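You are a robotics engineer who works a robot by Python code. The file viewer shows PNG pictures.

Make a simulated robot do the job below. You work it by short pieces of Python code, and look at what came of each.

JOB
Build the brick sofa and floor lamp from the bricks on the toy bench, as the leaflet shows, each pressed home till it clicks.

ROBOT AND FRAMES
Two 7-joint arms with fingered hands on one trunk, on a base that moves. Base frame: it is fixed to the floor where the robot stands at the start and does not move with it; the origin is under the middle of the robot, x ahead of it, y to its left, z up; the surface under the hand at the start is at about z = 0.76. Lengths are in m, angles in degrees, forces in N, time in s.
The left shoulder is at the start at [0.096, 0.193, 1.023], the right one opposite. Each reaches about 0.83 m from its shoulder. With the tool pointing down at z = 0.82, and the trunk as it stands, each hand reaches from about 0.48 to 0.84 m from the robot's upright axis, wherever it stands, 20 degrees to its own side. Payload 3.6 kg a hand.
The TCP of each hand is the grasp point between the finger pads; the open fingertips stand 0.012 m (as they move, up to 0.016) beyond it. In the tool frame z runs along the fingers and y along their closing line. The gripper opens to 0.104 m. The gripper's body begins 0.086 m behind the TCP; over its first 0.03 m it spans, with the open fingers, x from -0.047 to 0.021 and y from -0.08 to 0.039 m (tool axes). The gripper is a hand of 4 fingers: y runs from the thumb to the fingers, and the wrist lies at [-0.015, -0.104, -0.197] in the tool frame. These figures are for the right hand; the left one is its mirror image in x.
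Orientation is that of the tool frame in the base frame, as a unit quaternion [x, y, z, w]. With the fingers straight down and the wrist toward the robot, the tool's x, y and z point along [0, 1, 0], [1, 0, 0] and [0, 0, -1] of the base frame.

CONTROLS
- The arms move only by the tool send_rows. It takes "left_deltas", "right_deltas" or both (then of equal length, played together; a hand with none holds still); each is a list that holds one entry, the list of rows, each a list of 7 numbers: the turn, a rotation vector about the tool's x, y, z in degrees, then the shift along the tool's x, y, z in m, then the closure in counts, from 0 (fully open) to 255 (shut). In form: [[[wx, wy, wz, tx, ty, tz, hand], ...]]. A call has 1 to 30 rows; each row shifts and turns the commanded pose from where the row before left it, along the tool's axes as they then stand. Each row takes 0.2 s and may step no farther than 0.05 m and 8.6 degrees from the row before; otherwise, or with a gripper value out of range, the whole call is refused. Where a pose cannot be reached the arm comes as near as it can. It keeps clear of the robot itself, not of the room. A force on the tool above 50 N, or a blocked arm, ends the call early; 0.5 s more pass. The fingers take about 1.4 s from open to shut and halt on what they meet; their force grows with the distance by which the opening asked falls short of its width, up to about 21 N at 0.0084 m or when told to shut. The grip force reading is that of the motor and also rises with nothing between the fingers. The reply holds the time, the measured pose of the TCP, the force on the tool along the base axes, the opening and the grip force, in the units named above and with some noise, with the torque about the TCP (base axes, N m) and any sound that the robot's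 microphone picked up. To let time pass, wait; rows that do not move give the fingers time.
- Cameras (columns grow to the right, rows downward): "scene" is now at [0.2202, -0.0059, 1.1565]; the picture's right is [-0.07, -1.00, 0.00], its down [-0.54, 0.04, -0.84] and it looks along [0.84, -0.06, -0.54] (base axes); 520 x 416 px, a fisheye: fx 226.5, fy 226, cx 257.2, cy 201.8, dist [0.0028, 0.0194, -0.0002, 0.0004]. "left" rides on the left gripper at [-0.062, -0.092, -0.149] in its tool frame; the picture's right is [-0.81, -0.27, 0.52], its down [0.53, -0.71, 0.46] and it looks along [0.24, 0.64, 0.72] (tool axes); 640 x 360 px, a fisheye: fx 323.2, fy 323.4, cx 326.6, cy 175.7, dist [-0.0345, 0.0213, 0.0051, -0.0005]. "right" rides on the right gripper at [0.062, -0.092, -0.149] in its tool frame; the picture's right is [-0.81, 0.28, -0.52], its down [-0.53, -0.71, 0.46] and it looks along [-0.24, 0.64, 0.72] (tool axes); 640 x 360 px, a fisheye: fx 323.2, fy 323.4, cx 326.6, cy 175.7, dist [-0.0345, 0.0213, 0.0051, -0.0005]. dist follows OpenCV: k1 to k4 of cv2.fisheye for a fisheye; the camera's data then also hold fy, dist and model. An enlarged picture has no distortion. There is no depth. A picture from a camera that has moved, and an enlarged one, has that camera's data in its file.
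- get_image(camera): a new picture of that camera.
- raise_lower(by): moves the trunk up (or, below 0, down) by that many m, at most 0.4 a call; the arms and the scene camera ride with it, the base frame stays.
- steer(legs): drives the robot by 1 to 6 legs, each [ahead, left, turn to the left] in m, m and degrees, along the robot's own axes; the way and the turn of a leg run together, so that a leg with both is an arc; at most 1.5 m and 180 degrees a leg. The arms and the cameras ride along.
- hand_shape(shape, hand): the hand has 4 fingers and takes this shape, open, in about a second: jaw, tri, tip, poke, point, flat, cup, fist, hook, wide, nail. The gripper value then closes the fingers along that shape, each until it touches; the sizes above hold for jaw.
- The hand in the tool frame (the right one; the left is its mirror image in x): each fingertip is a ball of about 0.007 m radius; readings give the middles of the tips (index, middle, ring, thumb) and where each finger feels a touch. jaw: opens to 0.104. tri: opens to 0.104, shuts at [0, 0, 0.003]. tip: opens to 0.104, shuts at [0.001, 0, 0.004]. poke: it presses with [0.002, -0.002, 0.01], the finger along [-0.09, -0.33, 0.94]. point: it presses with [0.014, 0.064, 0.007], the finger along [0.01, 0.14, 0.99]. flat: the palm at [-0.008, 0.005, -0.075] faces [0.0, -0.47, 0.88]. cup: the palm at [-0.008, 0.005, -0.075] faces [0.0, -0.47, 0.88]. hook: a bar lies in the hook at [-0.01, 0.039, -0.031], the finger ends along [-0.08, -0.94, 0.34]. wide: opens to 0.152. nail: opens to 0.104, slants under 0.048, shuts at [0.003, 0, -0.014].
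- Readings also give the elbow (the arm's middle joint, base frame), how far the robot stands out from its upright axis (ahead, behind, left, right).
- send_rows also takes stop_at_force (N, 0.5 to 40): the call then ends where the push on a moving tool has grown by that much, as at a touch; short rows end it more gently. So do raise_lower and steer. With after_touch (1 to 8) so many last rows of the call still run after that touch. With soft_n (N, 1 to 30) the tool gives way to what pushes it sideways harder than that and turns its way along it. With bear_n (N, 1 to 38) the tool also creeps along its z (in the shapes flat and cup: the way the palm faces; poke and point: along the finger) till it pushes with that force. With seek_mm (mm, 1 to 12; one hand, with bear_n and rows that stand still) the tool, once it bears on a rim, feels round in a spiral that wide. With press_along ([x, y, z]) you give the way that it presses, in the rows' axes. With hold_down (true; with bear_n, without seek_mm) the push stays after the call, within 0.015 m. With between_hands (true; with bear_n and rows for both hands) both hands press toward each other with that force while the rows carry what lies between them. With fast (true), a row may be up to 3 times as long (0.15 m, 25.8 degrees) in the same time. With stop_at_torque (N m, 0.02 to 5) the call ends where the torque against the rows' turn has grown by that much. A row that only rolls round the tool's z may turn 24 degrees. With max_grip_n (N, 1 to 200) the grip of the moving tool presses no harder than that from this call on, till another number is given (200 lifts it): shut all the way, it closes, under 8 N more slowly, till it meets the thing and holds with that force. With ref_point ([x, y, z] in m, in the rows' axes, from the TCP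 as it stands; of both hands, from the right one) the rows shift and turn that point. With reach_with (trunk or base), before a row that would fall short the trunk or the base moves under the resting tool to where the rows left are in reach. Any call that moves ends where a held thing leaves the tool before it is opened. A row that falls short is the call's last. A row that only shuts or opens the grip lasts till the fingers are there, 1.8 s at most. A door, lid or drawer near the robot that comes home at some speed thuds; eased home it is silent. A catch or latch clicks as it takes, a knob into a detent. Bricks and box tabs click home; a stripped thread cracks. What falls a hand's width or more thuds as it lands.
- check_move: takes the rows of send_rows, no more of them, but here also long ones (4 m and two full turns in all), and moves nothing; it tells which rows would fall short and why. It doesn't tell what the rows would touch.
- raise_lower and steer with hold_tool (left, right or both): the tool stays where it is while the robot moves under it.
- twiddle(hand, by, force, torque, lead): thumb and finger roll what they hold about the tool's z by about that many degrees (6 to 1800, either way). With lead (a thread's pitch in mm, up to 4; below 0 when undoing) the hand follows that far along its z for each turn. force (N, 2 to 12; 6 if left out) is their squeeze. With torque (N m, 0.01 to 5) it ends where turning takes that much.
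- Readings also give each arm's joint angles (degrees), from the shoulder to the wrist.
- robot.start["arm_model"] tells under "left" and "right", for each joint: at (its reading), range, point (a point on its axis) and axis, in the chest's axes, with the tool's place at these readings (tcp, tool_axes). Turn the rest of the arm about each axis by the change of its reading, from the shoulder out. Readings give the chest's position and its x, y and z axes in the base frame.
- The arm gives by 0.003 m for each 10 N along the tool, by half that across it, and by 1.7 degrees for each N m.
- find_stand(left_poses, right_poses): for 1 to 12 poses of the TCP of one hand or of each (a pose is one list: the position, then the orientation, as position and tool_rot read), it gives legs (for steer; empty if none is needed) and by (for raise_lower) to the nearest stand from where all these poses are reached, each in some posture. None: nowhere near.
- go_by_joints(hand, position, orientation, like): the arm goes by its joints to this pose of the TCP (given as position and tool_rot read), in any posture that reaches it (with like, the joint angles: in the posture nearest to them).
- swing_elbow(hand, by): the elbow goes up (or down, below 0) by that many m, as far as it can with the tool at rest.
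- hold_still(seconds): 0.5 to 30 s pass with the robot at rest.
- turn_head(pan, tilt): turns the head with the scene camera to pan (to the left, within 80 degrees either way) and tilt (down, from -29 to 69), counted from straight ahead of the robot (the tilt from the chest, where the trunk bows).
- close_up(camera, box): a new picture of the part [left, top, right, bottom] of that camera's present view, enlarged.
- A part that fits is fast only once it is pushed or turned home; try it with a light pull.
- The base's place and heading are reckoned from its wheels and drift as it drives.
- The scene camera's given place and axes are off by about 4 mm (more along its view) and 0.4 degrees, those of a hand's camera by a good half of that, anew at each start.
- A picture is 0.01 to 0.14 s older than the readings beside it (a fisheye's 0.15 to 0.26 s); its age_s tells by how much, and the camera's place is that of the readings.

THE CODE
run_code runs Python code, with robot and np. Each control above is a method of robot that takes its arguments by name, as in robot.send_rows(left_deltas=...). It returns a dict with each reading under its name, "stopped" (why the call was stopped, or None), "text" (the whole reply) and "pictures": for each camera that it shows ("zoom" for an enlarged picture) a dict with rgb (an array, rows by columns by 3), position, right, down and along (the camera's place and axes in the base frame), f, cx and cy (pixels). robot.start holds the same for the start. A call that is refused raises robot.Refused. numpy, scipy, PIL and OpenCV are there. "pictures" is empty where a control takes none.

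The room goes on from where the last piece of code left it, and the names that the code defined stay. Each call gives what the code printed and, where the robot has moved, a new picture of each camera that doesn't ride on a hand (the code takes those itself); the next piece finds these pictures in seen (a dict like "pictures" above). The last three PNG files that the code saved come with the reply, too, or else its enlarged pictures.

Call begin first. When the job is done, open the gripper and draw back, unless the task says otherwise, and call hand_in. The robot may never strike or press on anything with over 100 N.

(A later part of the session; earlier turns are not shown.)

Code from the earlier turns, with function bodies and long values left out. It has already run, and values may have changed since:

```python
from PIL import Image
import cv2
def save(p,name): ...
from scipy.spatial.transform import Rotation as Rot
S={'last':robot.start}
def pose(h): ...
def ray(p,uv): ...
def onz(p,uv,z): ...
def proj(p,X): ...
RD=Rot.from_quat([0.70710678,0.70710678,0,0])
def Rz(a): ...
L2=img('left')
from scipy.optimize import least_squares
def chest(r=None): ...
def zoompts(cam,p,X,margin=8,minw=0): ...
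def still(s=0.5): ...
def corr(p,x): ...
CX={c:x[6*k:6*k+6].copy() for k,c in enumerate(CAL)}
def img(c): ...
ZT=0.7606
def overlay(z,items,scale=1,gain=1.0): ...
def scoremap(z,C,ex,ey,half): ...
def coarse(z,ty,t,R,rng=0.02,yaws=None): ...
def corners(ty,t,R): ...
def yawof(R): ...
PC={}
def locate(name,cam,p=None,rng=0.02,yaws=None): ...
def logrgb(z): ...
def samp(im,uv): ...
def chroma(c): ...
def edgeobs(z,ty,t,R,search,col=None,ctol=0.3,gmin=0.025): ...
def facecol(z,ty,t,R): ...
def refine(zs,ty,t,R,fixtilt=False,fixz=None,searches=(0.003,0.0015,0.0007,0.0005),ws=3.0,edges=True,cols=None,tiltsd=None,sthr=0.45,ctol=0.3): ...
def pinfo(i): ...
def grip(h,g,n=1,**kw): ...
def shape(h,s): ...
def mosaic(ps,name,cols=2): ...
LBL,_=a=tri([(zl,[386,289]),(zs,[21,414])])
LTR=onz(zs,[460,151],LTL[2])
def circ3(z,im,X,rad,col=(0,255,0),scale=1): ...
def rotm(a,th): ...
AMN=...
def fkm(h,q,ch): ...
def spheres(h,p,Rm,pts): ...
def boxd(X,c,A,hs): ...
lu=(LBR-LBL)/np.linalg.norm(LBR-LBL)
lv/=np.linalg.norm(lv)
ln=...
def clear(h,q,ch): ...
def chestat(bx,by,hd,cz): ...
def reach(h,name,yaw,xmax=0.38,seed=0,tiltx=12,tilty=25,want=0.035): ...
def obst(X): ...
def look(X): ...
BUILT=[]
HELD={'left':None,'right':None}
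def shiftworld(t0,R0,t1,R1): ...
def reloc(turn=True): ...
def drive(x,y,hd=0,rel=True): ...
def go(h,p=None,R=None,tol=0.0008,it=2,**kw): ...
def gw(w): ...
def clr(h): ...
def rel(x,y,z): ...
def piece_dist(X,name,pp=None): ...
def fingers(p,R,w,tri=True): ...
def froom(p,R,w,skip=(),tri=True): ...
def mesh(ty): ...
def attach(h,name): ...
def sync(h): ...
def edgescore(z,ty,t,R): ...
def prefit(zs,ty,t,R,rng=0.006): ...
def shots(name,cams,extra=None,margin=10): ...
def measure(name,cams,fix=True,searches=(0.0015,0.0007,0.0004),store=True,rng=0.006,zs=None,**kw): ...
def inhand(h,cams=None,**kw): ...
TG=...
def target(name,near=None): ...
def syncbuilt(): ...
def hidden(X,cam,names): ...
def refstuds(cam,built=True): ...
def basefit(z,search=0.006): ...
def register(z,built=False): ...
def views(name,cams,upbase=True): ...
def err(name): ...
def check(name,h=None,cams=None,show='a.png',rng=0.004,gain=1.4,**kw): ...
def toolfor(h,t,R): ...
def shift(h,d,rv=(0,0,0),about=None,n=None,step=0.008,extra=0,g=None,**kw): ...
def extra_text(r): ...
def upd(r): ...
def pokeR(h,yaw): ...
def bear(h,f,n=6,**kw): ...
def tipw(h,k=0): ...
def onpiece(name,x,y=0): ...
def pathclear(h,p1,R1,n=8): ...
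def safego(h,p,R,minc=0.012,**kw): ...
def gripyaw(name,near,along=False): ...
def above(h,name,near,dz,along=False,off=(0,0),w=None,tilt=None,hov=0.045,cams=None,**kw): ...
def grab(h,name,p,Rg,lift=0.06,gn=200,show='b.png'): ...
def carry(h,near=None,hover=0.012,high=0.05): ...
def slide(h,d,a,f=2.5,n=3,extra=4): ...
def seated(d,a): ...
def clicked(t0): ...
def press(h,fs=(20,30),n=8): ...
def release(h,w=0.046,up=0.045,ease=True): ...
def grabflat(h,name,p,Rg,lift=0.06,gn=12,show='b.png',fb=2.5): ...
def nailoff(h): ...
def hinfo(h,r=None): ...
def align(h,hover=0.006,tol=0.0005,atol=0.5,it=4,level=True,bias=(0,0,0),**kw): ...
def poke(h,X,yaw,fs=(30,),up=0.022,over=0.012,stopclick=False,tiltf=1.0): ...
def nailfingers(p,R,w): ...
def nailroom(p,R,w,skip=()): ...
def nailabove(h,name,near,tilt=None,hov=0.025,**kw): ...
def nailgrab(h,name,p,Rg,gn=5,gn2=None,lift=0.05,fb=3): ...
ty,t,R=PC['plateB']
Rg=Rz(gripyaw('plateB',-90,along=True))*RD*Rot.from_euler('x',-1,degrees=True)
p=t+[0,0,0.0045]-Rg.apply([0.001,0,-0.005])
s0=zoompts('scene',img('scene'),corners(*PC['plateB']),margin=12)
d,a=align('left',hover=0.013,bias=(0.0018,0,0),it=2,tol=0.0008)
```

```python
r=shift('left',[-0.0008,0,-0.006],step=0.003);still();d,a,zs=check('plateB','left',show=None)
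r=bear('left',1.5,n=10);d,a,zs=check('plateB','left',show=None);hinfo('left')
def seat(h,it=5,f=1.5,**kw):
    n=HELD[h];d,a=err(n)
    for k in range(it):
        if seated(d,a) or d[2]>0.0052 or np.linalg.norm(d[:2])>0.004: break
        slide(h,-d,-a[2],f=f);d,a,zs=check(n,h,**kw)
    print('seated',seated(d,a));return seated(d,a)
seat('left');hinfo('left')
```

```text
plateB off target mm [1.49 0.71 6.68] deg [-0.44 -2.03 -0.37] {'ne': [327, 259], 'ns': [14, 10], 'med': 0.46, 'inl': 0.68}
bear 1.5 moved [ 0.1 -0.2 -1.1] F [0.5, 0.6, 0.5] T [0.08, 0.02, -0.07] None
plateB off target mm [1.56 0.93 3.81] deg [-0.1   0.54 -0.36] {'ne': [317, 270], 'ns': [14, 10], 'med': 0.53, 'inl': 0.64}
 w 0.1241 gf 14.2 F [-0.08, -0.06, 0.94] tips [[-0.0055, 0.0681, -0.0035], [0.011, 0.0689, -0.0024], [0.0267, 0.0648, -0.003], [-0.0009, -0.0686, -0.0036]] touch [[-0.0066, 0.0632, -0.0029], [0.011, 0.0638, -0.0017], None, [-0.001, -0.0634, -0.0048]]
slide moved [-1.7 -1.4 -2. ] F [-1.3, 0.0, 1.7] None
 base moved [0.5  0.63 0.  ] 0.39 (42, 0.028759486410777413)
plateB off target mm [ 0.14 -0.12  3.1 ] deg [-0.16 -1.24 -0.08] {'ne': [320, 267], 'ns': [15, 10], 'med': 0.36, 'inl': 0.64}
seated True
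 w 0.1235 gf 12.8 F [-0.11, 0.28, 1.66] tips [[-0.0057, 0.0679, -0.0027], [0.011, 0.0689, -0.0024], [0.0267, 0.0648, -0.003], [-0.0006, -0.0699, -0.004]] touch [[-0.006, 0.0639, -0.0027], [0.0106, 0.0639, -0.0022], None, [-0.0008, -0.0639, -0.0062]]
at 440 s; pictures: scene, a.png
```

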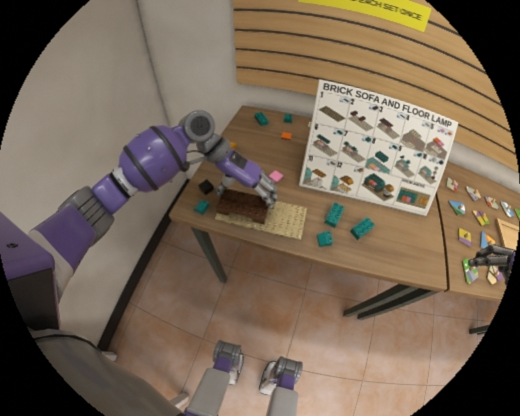

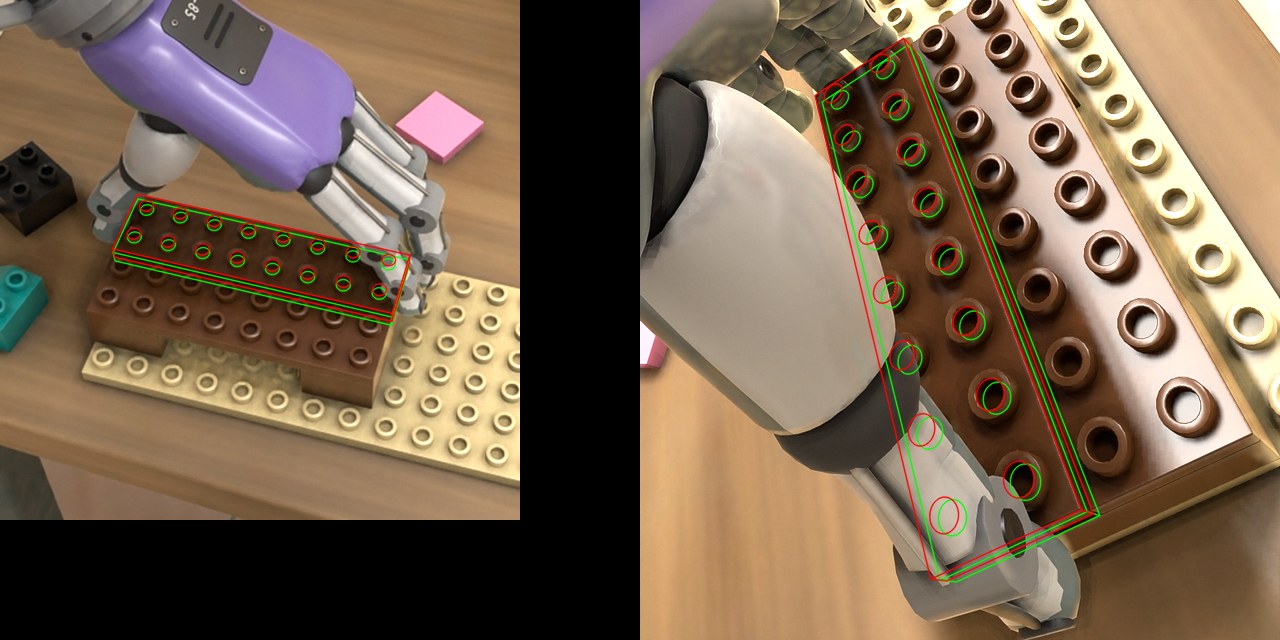

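```python
r=bear('left',4,n=6);grip('left',44,2);grip('left',12,2);HELD['left']=None;shift('left',[0,0,0.012],step=0.004);shift('left',[0,0,0.03]);still()
d,a,zs=check('plateB',cams=['scene','left'],show='b.png')
assert seated(d*[0.7,0.7,1],a)
shape('left','poke');still(1)
poke('left',onpiece('plateB',0,0),-45,fs=(15,30));d,a,zs=check('plateB',cams=['scene','left'])
```

```text
bear 4 moved [0.8 1.2 0.9] F [-1.2, 0.8, 3.0] T [-0.01, -0.02, 0.0] None
 base moved [-0.16 -0.85  0.  ] 0.07 (44, 0.02554924765773592)
plateB off target mm [ 0.03 -0.04  3.24] deg [-0.2  -0.75 -0.1 ] {'ne': [348, 371], 'ns': [16, 16], 'med': 0.29, 'inl': 0.79}
bear 3 moved [ 0.3  1.1 -6.3] F [0.5, 0.5, 1.5] T [-0.01, 0.03, 0.0] None
  tip vs point [ 1.5 -0.4  8.2]
bear 15 moved [ 0.2 -1.5  0.2] F [-3.2, 0.9, 14.4] T [-0.08, 0.02, 0.0] None
  tip vs point [ 1.4 -1.2  8.7]
  >> 461.2 ['heard: click']
bear 30 moved [ 0.5  0.5 -3.7] F [-5.6, 2.1, 29.6] T [-0.17, -0.01, -0.03] None
  tip vs point [ 1.9 -0.7  5. ]
bear 2 moved [-1.3  0.   0.7] F [-0.8, 1.4, 2.2] T [-0.03, -0.05, -0.02] None
 base moved [ 0.66 -0.6   0.  ] -0.05 (44, 0.026307423131925134)
plateB off target mm [-0.17 -0.02  0.06] deg [0.05 0.3  0.02] {'ne': [305, 288], 'ns': [13, 15], 'med': 0.36, 'inl': 0.69}
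at 464 s; pictures: scene, b.png, a.png
```

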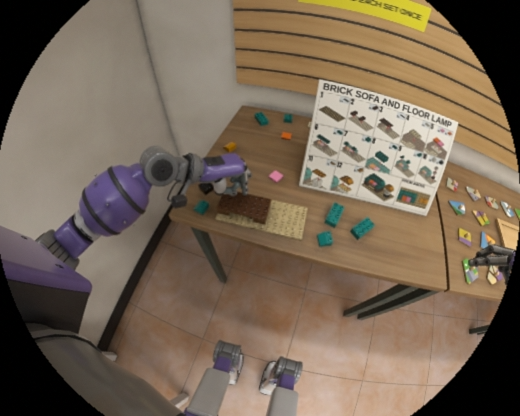

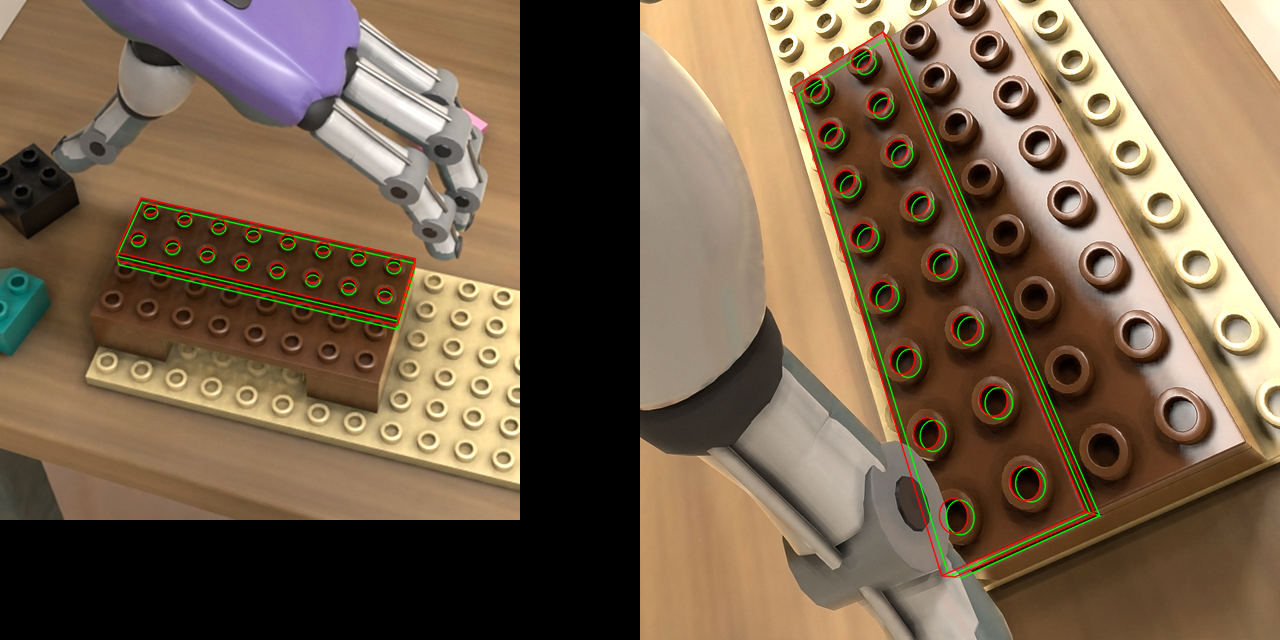

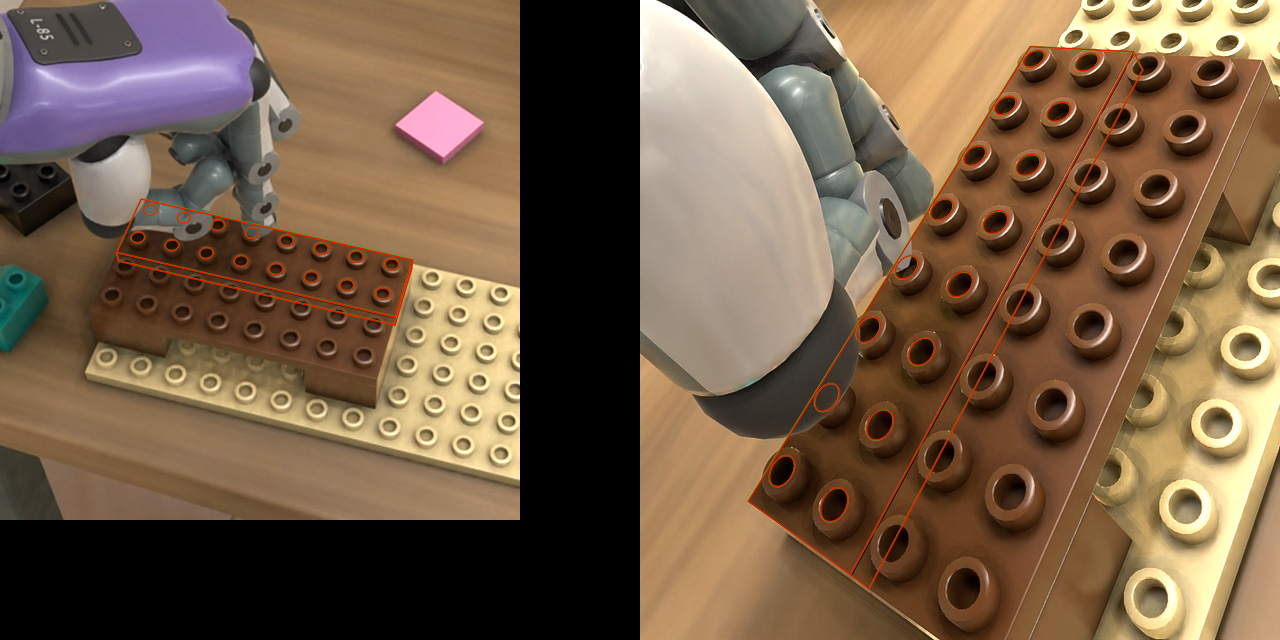

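```python
BUILT.append('plateB');syncbuilt()
r=safego('left',[0.6,0.25,0.9],Rz(-60)*RD,it=0);shape('left','tri')
upd(robot.raise_lower(by=-0.05));print(S['last']['chest position'],S['last']['chest axes'][0],pose('left')[0],pose('right')[0])
pn=rel(0.30,-0.36,0.92);Rn=Rz(110)*RD
print(pathclear('right',pn,Rn));r=safego('right',pn,Rn,it=0);print(r['right_joint angles'])
R5=img('right');im=R5['rgb'].copy()
for zz in (0.72,0.76):
    for xx,col in ((0,(0,255,0)),(0.05,(255,255,0)),(0.1,(255,0,0))):
        u=proj(R5,[rel(xx,y,zz) for y in np.linspace(-0.2,0.2,9)]);cv2.polylines(im,[u.round().astype(np.int32)],False,col,1)
        u=proj(R5,rel(xx,-0.137,zz))[0];cv2.circle(im,tuple(int(v) for v in u),2,col,-1)
Image.fromarray(cv2.resize(im,None,fx=2.5,fy=2.5,interpolation=cv2.INTER_CUBIC)).save('a.png')
```

```text
[0.1599, 0.0272, 1.1174] [0.8456, 0.0008, -0.5338] [0.6023 0.2486 0.8509] [ 0.393  -0.3306  0.9214]
(array([0.299, 0.328, 0.552, 0.166]), np.float64(0.0), array([ 99., 100., -67., 115., 130., -90., -95.]))
[96.8, 100.1, -66.1, 114.9, 130.4, -90.1, -95.3]
at 472 s; pictures: scene, a.png
```

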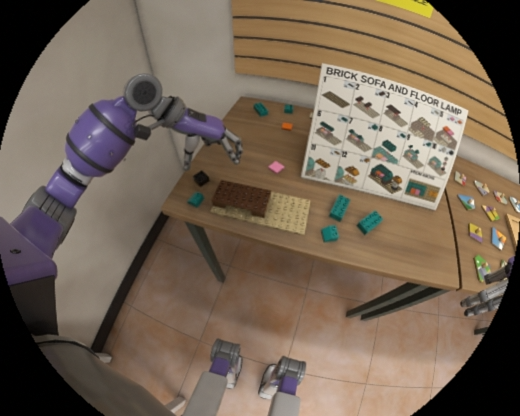

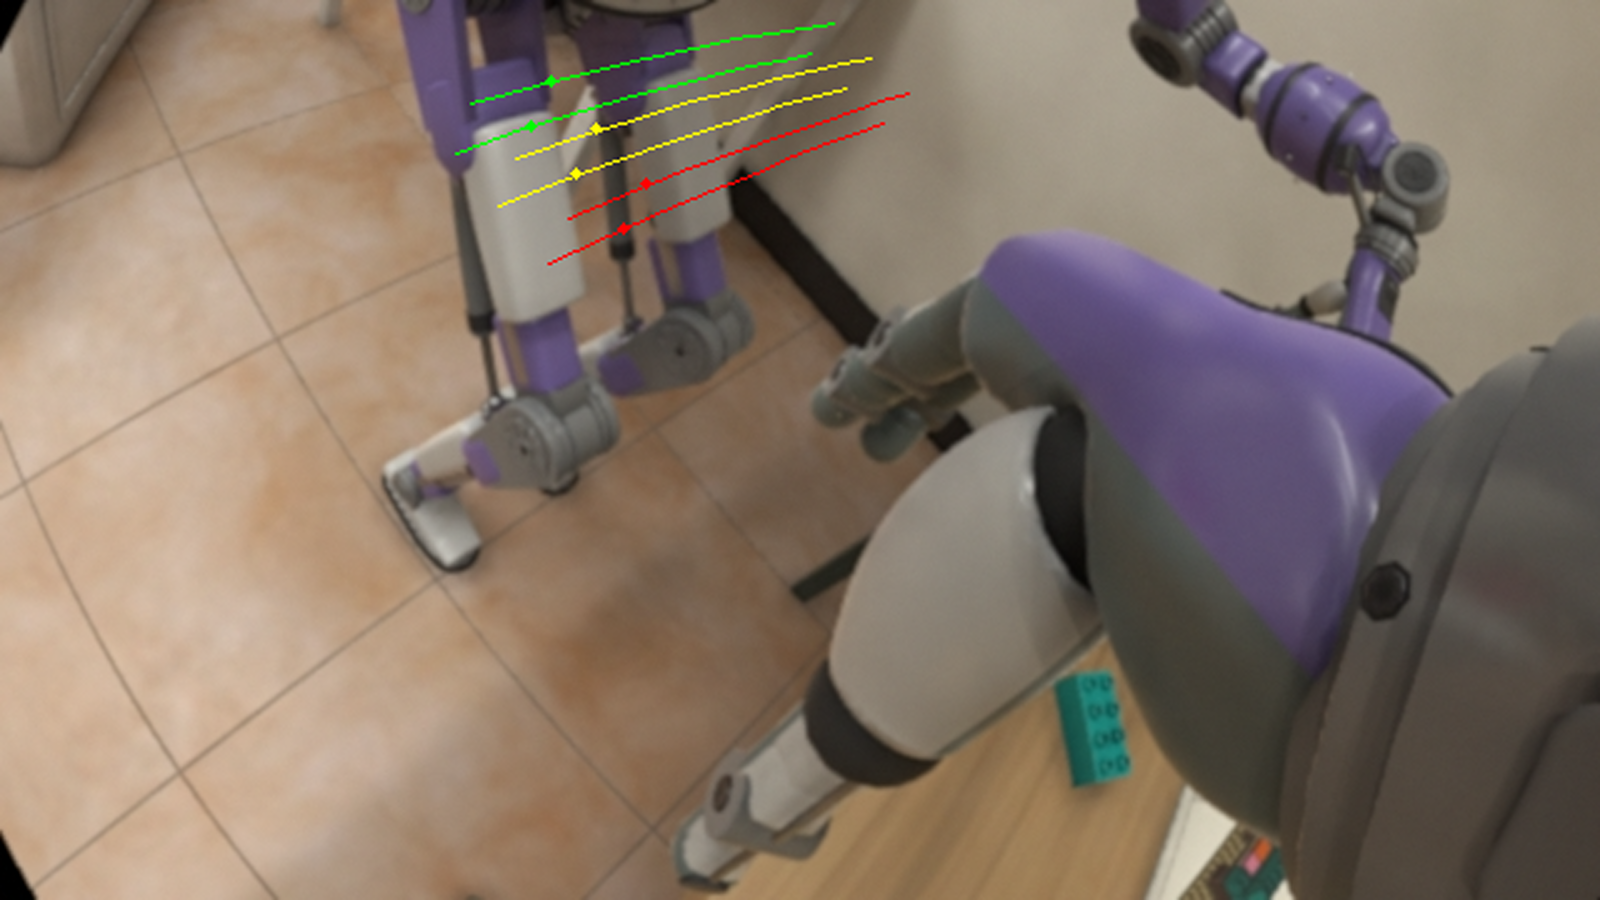

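```python
r=safego('right',rel(0.28,-0.37,0.93),Rz(30)*RD,it=0)
print('legs',onz(R5,[800/2.5,597/2.5],0.0), 'knee',[R5['position']+ray(R5,[525/2.5,447/2.5])[0]*s for s in (0.6,0.7,0.8)],rel(0,-0.19,0))
TLEGS=np.array([[0.52,0.315],[0.505,-0.39],[0.503,-0.485]])
def bodyclear(bx,by,hd):
    Z=rotm([0,0,1],np.radians(hd))[:2,:2];o=np.array([bx,by])
    B=np.array([[-0.04,0.137],[-0.04,-0.137],[-0.08,0.2],[-0.08,-0.2],[-0.07,0]])@Z.T+o;r=np.array([0.07,0.07,0.06,0.06,0.12])
    e=0.473+0.032*B[:,1]-B[:,0]-r
    K=np.array([[x,y] for x in (0,0.08,0.16) for y in (0.137,-0.137)])@Z.T+o
    return e,(np.linalg.norm(K[:,None]-TLEGS[None],axis=2)-0.07-0.025).min(1)
def chestat(bx,by,hd,cz):
    xo=np.interp(cz,[1.0344,1.1174,1.1652,1.2265],[0.0813,0.066,0.055,0.0407]);pit=np.interp(cz,[1.0344,1.1174,1.1652,1.2265],[36.8,32.3,29.05,23.4])
    Z=rotm([0,0,1],np.radians(hd));return np.array([bx,by,cz])+Z@[xo,0,0],Z@rotm([0,1,0],np.radians(pit))
def multireach(h,tasks,x0,q0,want=0.04,bm=0.035):
    rg=AMN[h]['rg'];n=len(tasks)
    def f(x):
        ch=chestat(*x[:4]);e,k=bodyclear(*x[:3]);o=[np.maximum(bm-e,0)*80,np.maximum(bm-k,0)*80,[x[2]*0.002]]
        for i,(tgt,yaw,tx,ty) in enumerate(tasks):
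            y=x[4+9*i:13+9*i];p,Rm,pts=fkm(h,y[:7],ch);Rt=rotm([0,0,1],np.radians(yaw))@RDm@rotm([0,1,0],np.radians(y[8]))@rotm([1,0,0],np.radians(y[7]))
            X,rad=spheres(h,p,Rm,pts);d=obst(X)-rad[:,None];D=Rm.T@Rt
            o+=[(p-tgt)*300,np.array([D[2,1]-D[1,2],D[0,2]-D[2,0],D[1,0]-D[0,1]])*15,[(3-np.trace(D))*10],np.maximum(want-d[:,:3],0).ravel()*30,np.maximum(0.004-d[:,3],0)*60,y[7:9]*0.01]
        return np.concatenate(o)
    lo=[0.1,-0.8,-45,1.09];hi=[0.43,0.25,45,1.17];xs=list(x0)
    for tgt,yaw,tx,ty in tasks:
        l=rg[:,0]+5;l[3]=20;lo+=[*l,-tx,-ty];hi+=[*(rg[:,1]-5),tx,ty];xs+=[*q0,0,0]
    s=least_squares(f,np.clip(xs,np.array(lo)+1e-3,np.array(hi)-1e-3),bounds=(lo,hi),x_scale=[0.05,0.05,10,0.05]+[10]*9*n,max_nfev=50);x=s.x;ch=chestat(*x[:4])
    print('cost',round(s.cost,2),'stand',x[:4].round(3),[a.min().round(3) for a in bodyclear(*x[:3])])
    for i in range(n):
        y=x[4+9*i:13+9*i];p,Rm,pts=fkm(h,y[:7],ch);print('  ',tasks[i][1],y.round(0),clear(h,y[:7],ch).min(0).round(3),'elb',pts[3].round(2),'err',np.linalg.norm(p-tasks[i][0]).round(4))
    return x
RDm=RD.as_matrix()
up=np.array([0,0,0.017])
tasks=[(PC['t22B'][1]+up,-81.3,12,25),(PC['white2'][1]+up,-71.1,12,25),(PC['yslB'][1]+up,-105.6,10,15),(PC['yplate'][1]+up,-85,35,25)]
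for q0 in ([95,25,-60,50,90,-50,-70],[98,32,-63,60,-74,53,98]): x=multireach('left',tasks,[0.36,0.05,-15,1.1],q0)
```

```text
legs [0.5476 0.3163 0.    ] knee [array([ 0.2315, -0.1662,  0.5472]), array([ 0.2093, -0.1211,  0.4607]), array([ 0.187 , -0.076 ,  0.3743])] [ 0.092  -0.1629  0.    ]
cost 0.6 stand [  0.353   0.055 -10.072   1.112] [np.float64(0.071), np.float64(0.058)]
   -81.3 [ 92.  17. -62.  59. 100. -60. -42. -12. -16.] [0.05  0.035 0.039 0.016] elb [0.75 0.25 0.96] err 0.0001
   -71.1 [ 93.  24. -68.  75.  72. -41. -24. -12.   8.] [0.04  0.027 0.031 0.016] elb [0.75 0.28 0.96] err 0.0002
   -105.6 [ 94.  33. -66.  69. 109. -66. -78. -10.   6.] [0.124 0.036 0.039 0.018] elb [0.74 0.33 0.98] err 0.0
   -85 [ 88.  10. -57.  47. 120. -47. -80. -35.  -3.] [ 0.049  0.018  0.034 -0.003] elb [0.73 0.21 0.94] err 0.0004
cost 0.6 stand [  0.338   0.047 -13.785   1.1  ] [np.float64(0.077), np.float64(0.074)]
   -81.3 [ 98.  25. -72.  61. -69.  55. 137. -12. -16.] [0.052 0.035 0.039 0.016] elb [0.76 0.26 0.97] err 0.0001
   -71.1 [100.  32. -79.  77. -99.  35. 158. -12.   8.] [0.04  0.027 0.031 0.016] elb [0.75 0.29 0.99] err 0.0002
   -105.6 [ 97.  40. -70.  70. -65.  65. 101. -10.   6.] [0.123 0.036 0.039 0.018] elb [0.74 0.33 0.99] err 0.0
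   -85 [ 93.  19. -68.  51. -46.  42.  98. -35.  -3.] [ 0.052  0.018  0.034 -0.003] elb [0.74 0.22 0.94] err 0.0004
at 477 s; pictures: scene
```

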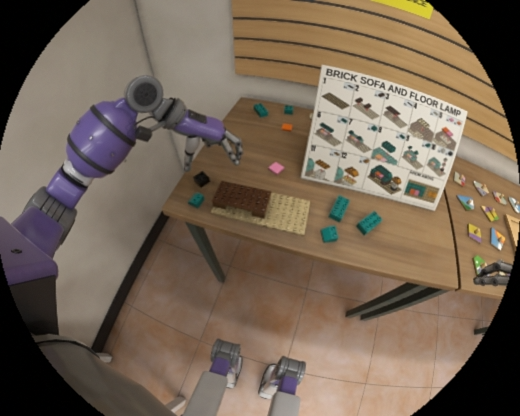

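```python
def safedrive(x,y,hd,minc=0.03):
    b0=np.array(S['last']['robot x, y, heading']);c,C=chest();m=[]
    for k in np.linspace(0,1,9):
        b=b0+(np.array([x,y,hd])-b0)*k;Z=rotm([0,0,1],np.radians(b[2]-b0[2]))
        ch=(Z@(c-[b0[0],b0[1],0])+[b[0],b[1],0],Z@C)
        m.append([min(clear(h,S['last'][h+'_joint angles'],ch).min(0)[:3]) for h in ('left','right')]+[min(a.min() for a in bodyclear(*b))])
    m=np.min(m,0);print('drive clearance',m.round(3))
    if m.min()<minc: raise RuntimeError('drive unsafe')
    bx,by,bh=b0;d=Rz(-bh).apply([x-bx,y-by,0])
    if abs(hd-bh)<3: legs=[[d[0],d[1],hd-bh]]
    elif x>bx: d=Rz(-hd).apply([x-bx,y-by,0]);legs=[[0,0,hd-bh],[d[0],d[1],0]]
    else: legs=[[d[0],d[1],0],[0,0,hd-bh]]
    r=upd(robot.steer(legs=[[float(v) for v in l] for l in legs]));print('base',r['robot x, y, heading'],r['stopped'])
    for h in HELD: sync(h)
    return r
r=safego('left',[0.55,0.33,0.88],Rz(-55)*RD,it=0)
safedrive(0.35,0.055,-10);z=reloc();print(pose('left')[0],S['last']['left_joint angles'],clr('left'),clr('right'))
L5=img('left');save({'rgb':overlay(L5,list(PC.values()),scale=2)},'a.png')
```

```text
drive clearance [0.155 0.156 0.058]
base [0.3518, 0.0546, -10.1] None
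reloc [0.8052 1.6296 0.    ] 0.28 24 0.07
[0.8536 0.2728 0.8791] [47.9, 68.6, -7.5, 111.4, 93.0, -73.8, -31.8] [0.176 0.245 0.157 0.125] [0.161 0.174 0.429 0.175]
at 487 s; pictures: scene, a.png
```

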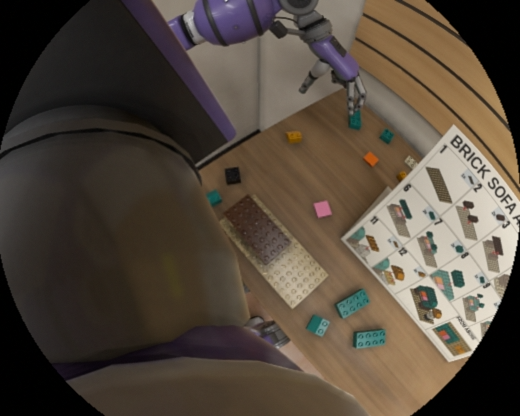

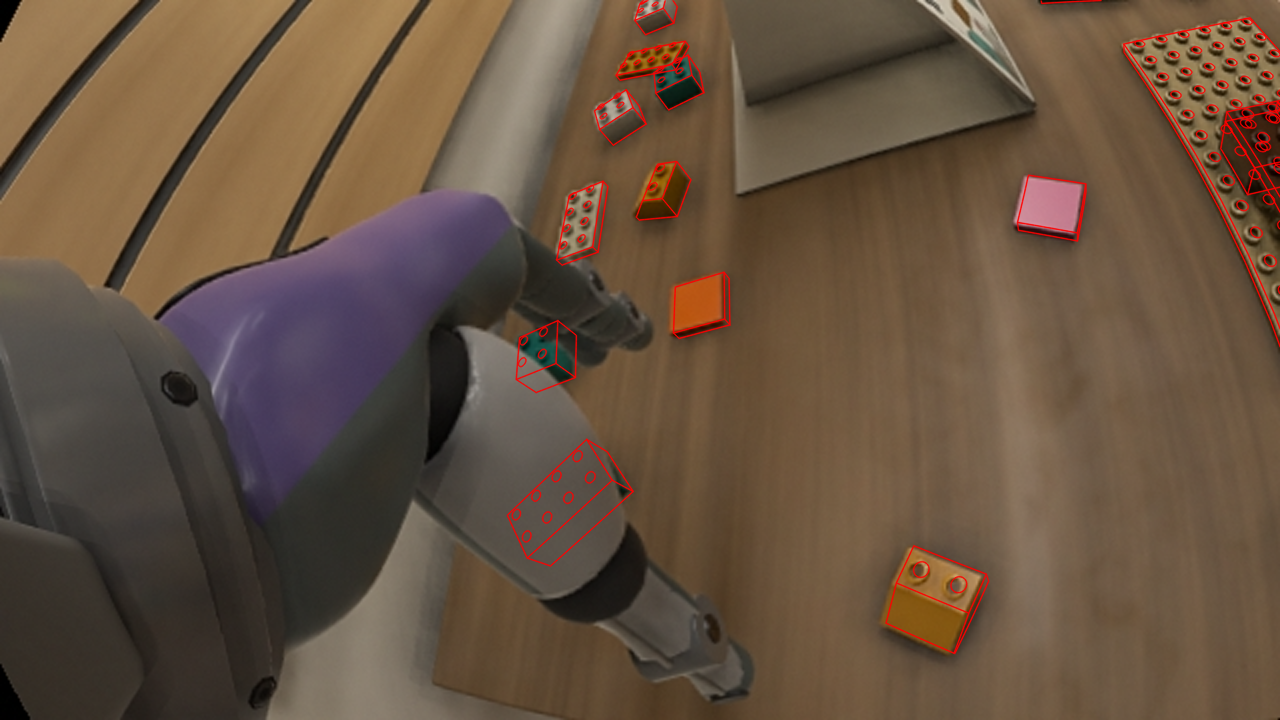

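```python
L2c=corr(L2,CX['left'])
im=cv2.resize(L2c['rgb'],None,fx=2,fy=2,interpolation=cv2.INTER_CUBIC)
def plane(p,uv):
    d=ray(p,uv);n=np.linalg.svd(d)[2][-1];return n,n@p['position']
def edgept(p,u,v,du,dv,k=8):
    ss=np.arange(-k,k,0.25);pts=np.array([u,v])+ss[:,None]*np.array([du,dv]);c=samp(cv2.GaussianBlur(p['rgb'].astype(np.float32),(0,0),0.7),pts);s=c[:,0]-c[:,2];g=-np.gradient(s);return pts[g.argmax()]
e5=[edgept(L5,u,v,1,0) for u,v in ((213,92),(232,48),(253,4))];e2=[edgept(L2c,u,v,1,0,14) for u,v in ((335,245),(420,130),(500,25))];print(e5,e2)
n1,d1=plane(L5,e5);n2,d2=plane(L2c,e2)
for y in (0.15,0,-0.15,-0.3): print(y,np.linalg.solve([n1,n2,[0,1,0]],[d1,d2,y]))
print('table back',onz(L5,[[300,0],[265,112],[216.5,341.5]],ZT))
for e in e2: cv2.circle(im,tuple(int(v*2) for v in e),4,(255,0,0),1)
save({'rgb':im},'a.png')
```

```text
[array([210.5,  92. ]), array([231.5,  48. ]), array([253.5,   4. ])] [array([332.25, 245.  ]), array([425.5, 130. ]), array([503.5,  25. ])]
0.15 [1.0831 0.15   0.8585]
0 [1.077  0.     0.8592]
-0.15 [ 1.0709 -0.15    0.8598]
-0.3 [ 1.0648 -0.3     0.8604]
table back [[ 1.0589 -0.3402  0.7606]
 [ 1.0658  0.0099  0.7606]
 [ 1.0718  0.355   0.7606]]
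at 487 s; pictures: a.png
```

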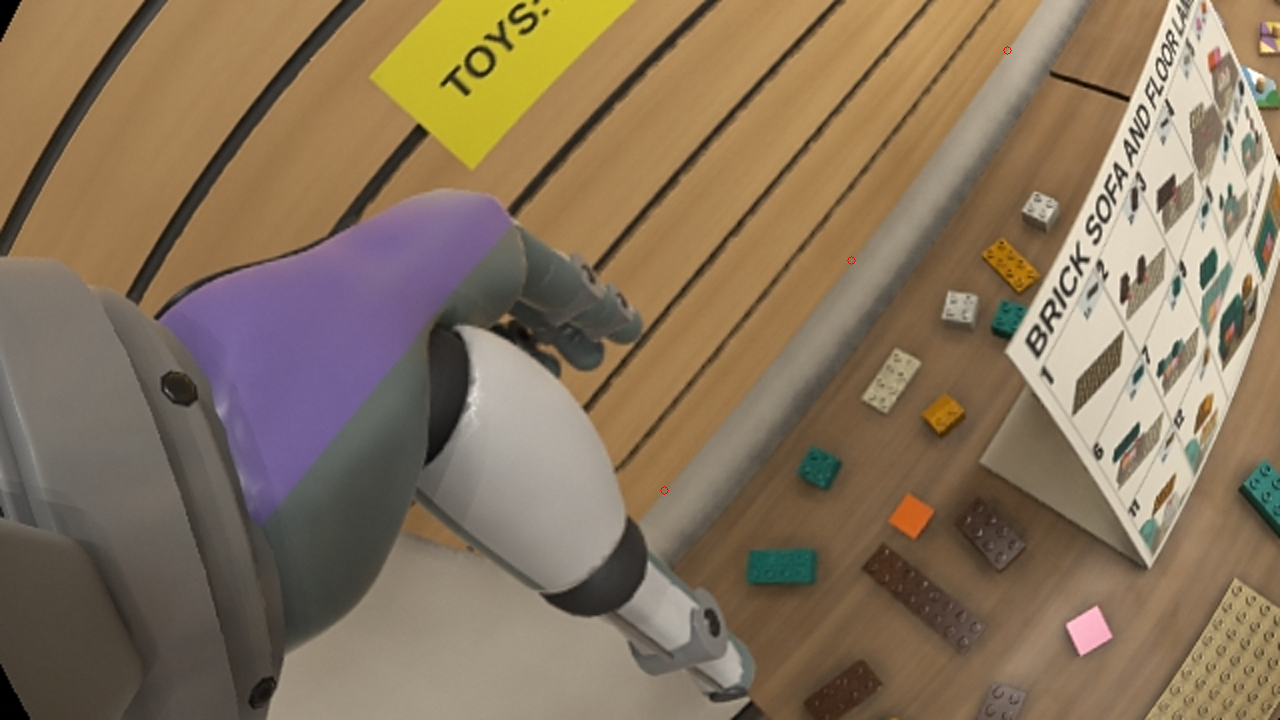

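```python
def _obst0(X):
    d1=boxd(X,(LBL+LTR)/2+ln*0.003,np.stack([lu,lv,ln],1),np.array([0.21,0.15,0.004]))
    d2=np.minimum(boxd(X,np.array([0.828,-0.161,0.82]),np.eye(3),np.array([0.052,0.128,0.06])),boxd(X,np.array([0.825,-0.161,0.93]),np.eye(3),np.array([0.043,0.128,0.06])))
    d3=1.068+0.031*X[:,1]-X[:,0]
    d4=np.where(X[:,0]>0.42,X[:,2]-ZT,1)
    return np.stack([d1,d2,d3,d4],1)
def T(x=0,y=0): return Rot.from_euler('y',y,degrees=True)*Rot.from_euler('x',x,degrees=True)
ty,t,R=PC['t22A']
for yaw,tl in ((-81.2,T(0,0)),(-81.2,T(0,10)),(8.8,T())): print(yaw,pathclear('left',t+[0,0,0.017],Rz(yaw)*RD*tl),froom(t+[0,0,0.017],Rz(yaw)*RD*tl,0.05))
p,Rg=above('left','t22A',-81,0.016,tilt=T(0,10))
```

```text
-81.2 (array([0.171, 0.171, 0.01 , 0.023]), np.float64(0.0), array([ 86.,  28., -34.,  54.,  77., -80., -65.])) {'t22A': 8.9, 'tealC': 35.3, 'tan': 42.7}
-81.2 (array([0.17 , 0.166, 0.024, 0.021]), np.float64(0.0), array([ 79.,  32., -33.,  69.,  73., -73., -62.])) {'t22A': 9.0, 'tealC': 33.9, 'tan': 42.2}
8.8 (array([0.073, 0.094, 0.003, 0.023]), np.float64(0.0), array([ 70.,  25., -32.,  89.,  13., -84.,  46.])) {'t22A': 8.9, 'orange': 42.5, 'tealC': 62.7}
room {'t22A': 9.0, 'tealC': 33.5, 'tan': 41.9}
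t22A [1.0111 0.1484 0.7606] d [1.32 1.89 0.  ] rpy [  0.     0.   -80.66] {'ne': [169], 'ns': [4], 'med': 0.46, 'inl': 0.72}
[82.4, 34.0, -33.1, 72.7, 73.2, -76.9, -57.3] [0.168 0.166 0.024 0.065]
at 492 s; pictures: scene, a.png
```

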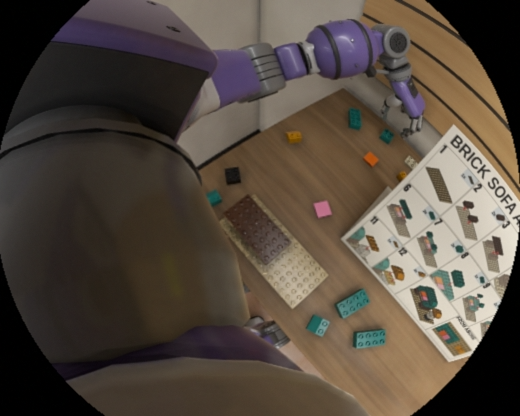

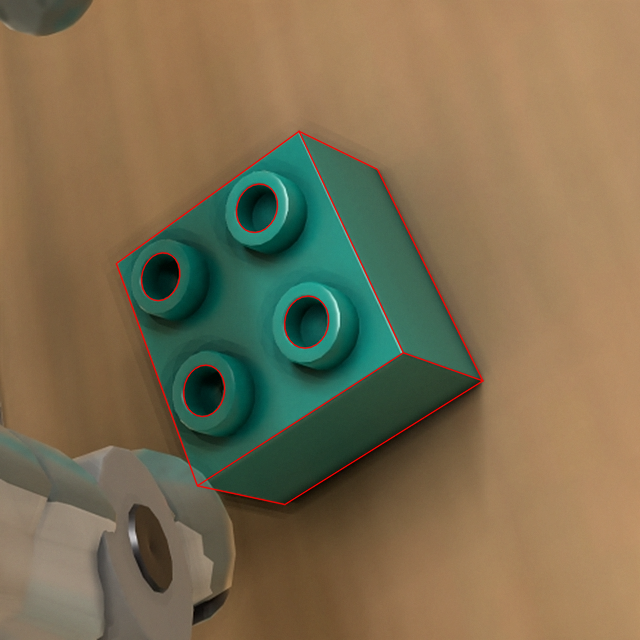

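```python
def putdown(h,xy,yaw,w=0.046,high=0.05,nail=False,meas=True,step=0.03):
    n=HELD[h];t=np.array([xy[0],xy[1],ZT]);p,R=toolfor(h,t,Rz(yaw))
    print('room',(nailroom if nail else froom)(p,R,w,skip=(n,)))
    p0=pose(h)[0];safego(h,[p[0],p[1],max(p0[2],p[2]+high)],R,step=step,it=0);safego(h,p+[0,0,0.015],R,step=0.012,it=0)
    zs,m=inhand(h);p,R=toolfor(h,t,Rz(yaw));go(h,p+[0,0,0.004],R,step=0.006,it=0);bear(h,2,n=10);sync(h)
    grip(h,255,2,max_grip_n=3);grip(h,gw(w),1);HELD[h]=None;PC[n][1][2]=ZT;PC[n][2]=Rz(yawof(PC[n][2]))
    shift(h,[0,0,0.012],step=0.006);shift(h,[0,0,0.033],step=0.016);still()
    if meas: zs,m=measure(n,[h]);mosaic([overlay(z,[m],gain=1.4) for z in zs],'c.png')
zs=grab('left','t22A',p,Rg,gn=12)
putdown('left',(0.70,0.305),yawof(PC['t22A'][2])+20)
```

```text
at [ 1.1 -1.  -0. ] [0.1, -0.5, 1.0]
w 0.0265 11.9 [-0.02, 0.09, -0.56] [[-0.0092, 0.014, 0.0041], [0.0096, 0.0137, 0.0029], None, [-0.0001, -0.0181, 0.0036]]
t22A [1.0114 0.1506 0.82  ] d [ 2.94  0.09 -1.39] rpy [  0.27   0.63 -80.6 ] {'ne': [112], 'ns': [4], 'med': 0.15, 'inl': 0.82}
 in hand [-1.01 -2.13 17.36] [-9.43  0.39 -0.01]
room {'yslA': 39.5, 'black': 48.0, 'base': 88.1}
t22A [0.7014 0.3064 0.7752] d [0.82 1.3  0.45] rpy [ -1.12   0.   -61.72] {'ne': [125], 'ns': [3], 'med': 0.23, 'inl': 0.78}
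 in hand [ 0.4  -2.85 17.13] [-10.27   0.2   -1.25]
bear 2 moved [ 1.5  0.3 -5.2] F [0.0, 0.4, 2.2] T [-0.01, 0.02, 0.02] None
  >> 515.9 ['left hand out of reach, approached as far as the arm can: row 3 (row 3: joint 4 at its end (1 is at the shoulder); short by 0.006 m and 0.0 degrees)']
t22A [0.6979 0.3052 0.7606] d [-1.45  0.24  0.  ] rpy [  0.     0.   -61.16] {'ne': [181], 'ns': [4], 'med': 0.49, 'inl': 0.85}
at 516 s; pictures: scene, b.png, c.png
```

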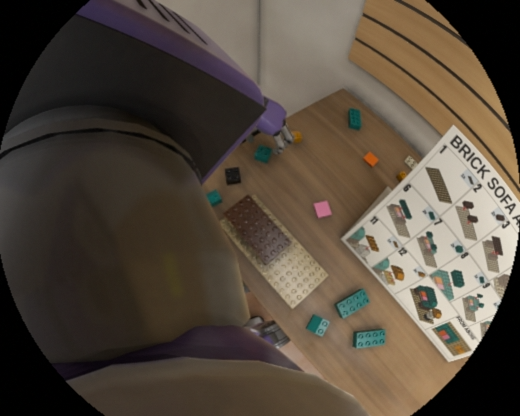

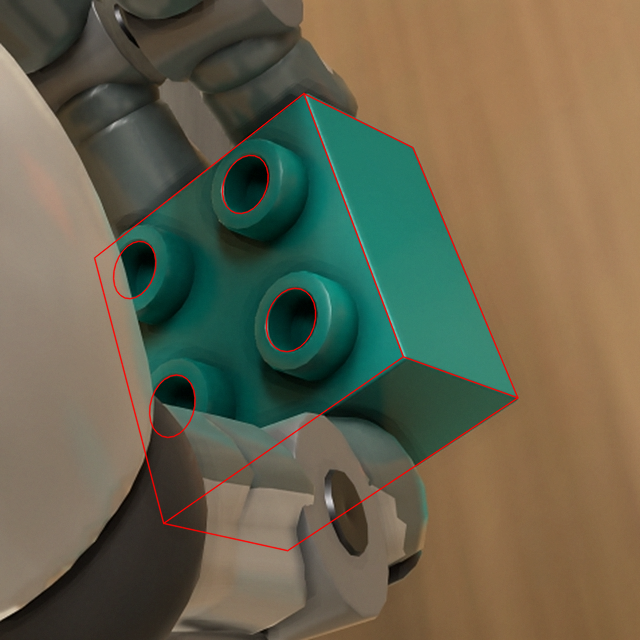

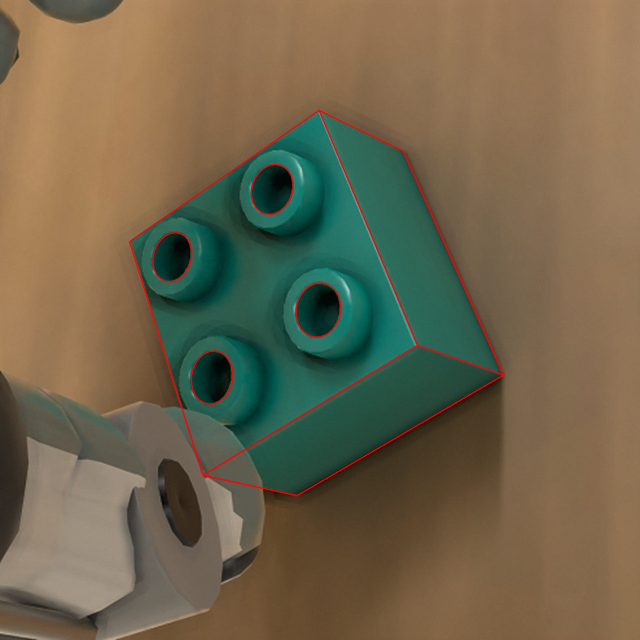

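```python
r=safego('left',[0.85,0.22,0.83],Rz(-80)*RD,it=0);print(r['left_joint angles'])
r=safego('left',[0.93,0.12,0.83],Rz(-95)*RD,it=0);print(r['left_joint angles'],clr('left'))
p,Rg=above('left','yslB',-105,0.0128,off=(-0.004,0),tilt=T(0,3))
```

```text
[55.8, 59.4, -20.3, 108.2, 90.2, -76.6, -43.0]
[81.6, 34.7, -35.4, 80.0, 83.4, -88.5, -57.1] [0.12  0.098 0.071 0.075]
room {'yslB': 9.0, 'tan': 39.0, 'orange': 40.2}
yslB [0.9415 0.037  0.7606] d [1.75 1.75 0.  ] rpy [  0.     0.   -14.48] {'ne': [111], 'ns': [2], 'med': 0.46, 'inl': 0.72}
[86.3, 23.2, -40.8, 71.8, 79.6, -87.7, -64.3] [0.08  0.03  0.057 0.062]
at 523 s; pictures: scene, a.png
```

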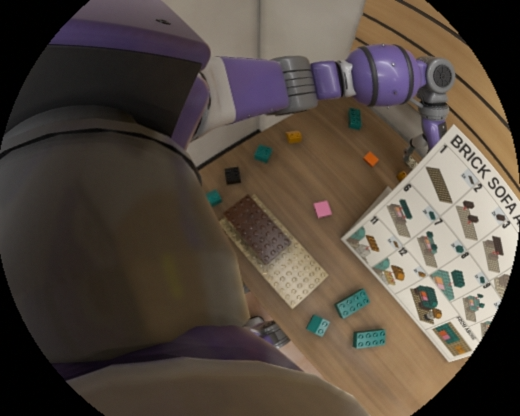

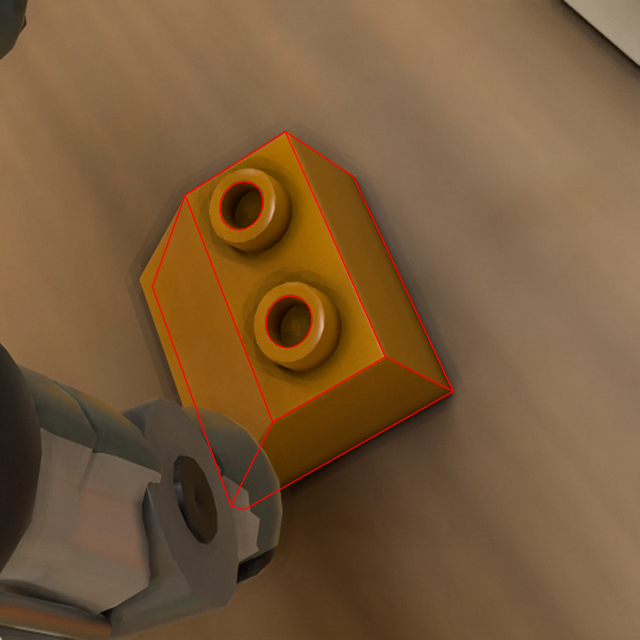

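```python
zs=grab('left','yslB',p,Rg,gn=12,lift=0.04)
r=safego('left',[0.92,0.15,0.825],it=0,R=pose('left')[1])
putdown('left',(0.765,0.20),-22)
```

```text
at [0.  1.  0.9] [-0.4, -0.9, -0.2]
w 0.0267 12.3 [-0.07, 0.04, 0.12] [[-0.0095, 0.0143, 0.0039], [0.0086, 0.0135, 0.0041], None, [0.0008, -0.018, 0.0029]]
yslB [0.9421 0.0404 0.7997] d [ 0.27  4.01 -0.32] rpy [  0.33   0.81 -12.53] {'ne': [86], 'ns': [2], 'med': 0.26, 'inl': 0.79}
 in hand [ 2.86 -4.44 14.08] [ 0.61  4.06 91.96]
room {'yslA': 37.4, 'pink': 37.6, 't22A': 74.5}
yslB [0.7624 0.1999 0.7764] d [-3.26 -1.1   1.89] rpy [  0.64  -0.42 -21.1 ] {'ne': [82], 'ns': [2], 'med': 0.37, 'inl': 0.74}
 in hand [ 0.44 -2.1  12.05] [ 1.11  3.13 92.82]
bear 2 moved [-0.7 -0.2 -4.2] F [-0.7, -0.5, 2.0] T [0.06, -0.02, 0.03] None
yslB [0.7659 0.1987 0.7606] d [ 2.53 -0.05  0.  ] rpy [  0.     0.   -22.96] {'ne': [45], 'ns': [2], 'med': 0.42, 'inl': 0.86}
at 547 s; pictures: scene, b.png, c.png
```

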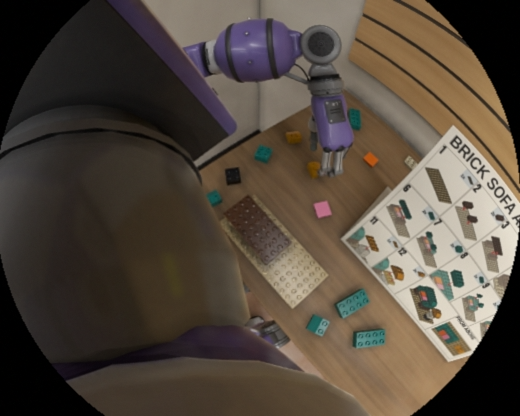

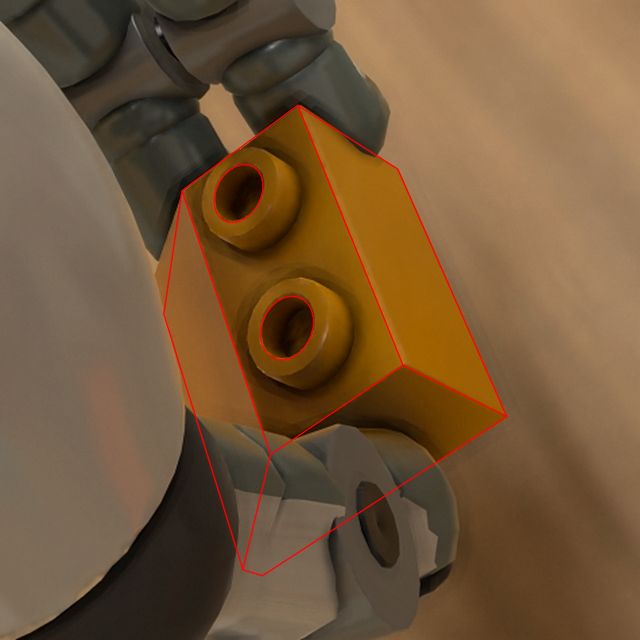

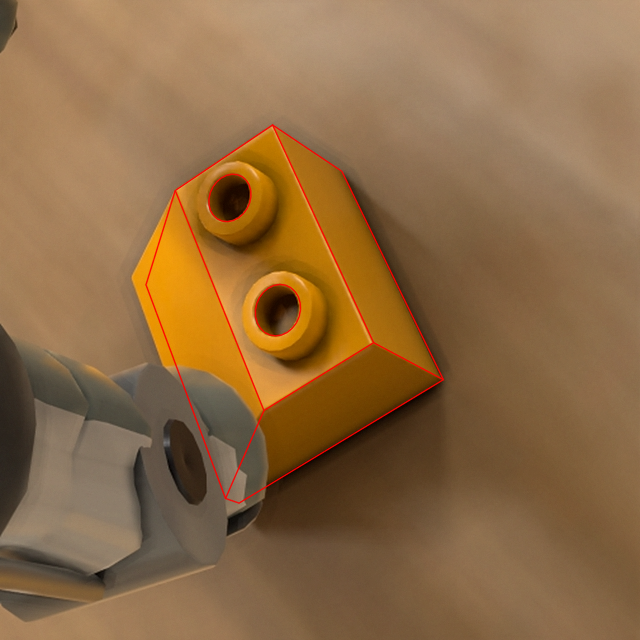

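```python
def creep(h,p,R,ds=0.04,minc=0.012,**kw):
    p0,R0=pose(h);p=np.array(p,float);rv=(R0.inv()*R).as_rotvec();n=int(max(1,np.ceil(np.linalg.norm(p-p0)/ds),np.ceil(np.degrees(np.linalg.norm(rv))/15)))
    for k in range(1,n+1):
        safego(h,p0+(p-p0)*k/n,R0*Rot.from_rotvec(rv*k/n),minc=minc,it=0,step=0.015,astep=4,**kw);c=clr(h)
        print('  ',pose(h)[0].round(3),c,np.round(S['last'][h+'_joint angles']),S['last'][h+'_mean force'])
        if c[:3].min()<minc: raise RuntimeError('too close')
r=safego('left',[0.95,0.14,0.83],Rz(-80)*RD*T(-10,5),it=0)
ty,t,R=PC['white2'];Rg=Rz(-71)*RD*T(-10,8);print(pathclear('left',t+[0,0,0.05],Rg),froom(t+[0,0,0.016],Rg,0.05))
creep('left',[0.975,0.03,0.815],Rz(-78)*RD*T(-10,6))
L6=img('left');save({'rgb':overlay(L6,list(PC.values()),scale=2)},'a.png')
```

```text
(array([0.017, 0.023, 0.044, 0.051]), np.float64(0.0), array([ 81.,  14., -41.,  75.,  55., -61., -31.])) {'white2': 8.0, 'yplate': 26.3, 'tan': 27.6}
   [0.96  0.104 0.825] [0.136 0.108 0.069 0.065] [ 73.  36. -30.  86.  79. -72. -50.] [0.25, 0.04, -0.35]
   [0.966 0.066 0.82 ] [0.105 0.088 0.062 0.06 ] [ 75.  31. -32.  83.  75. -70. -47.] [0.21, -0.02, -0.03]
   [0.975 0.03  0.814] [0.079 0.081 0.053 0.054] [ 77.  26. -35.  80.  71. -68. -45.] [-0.08, -0.3, 0.03]
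at 553 s; pictures: scene, a.png
```

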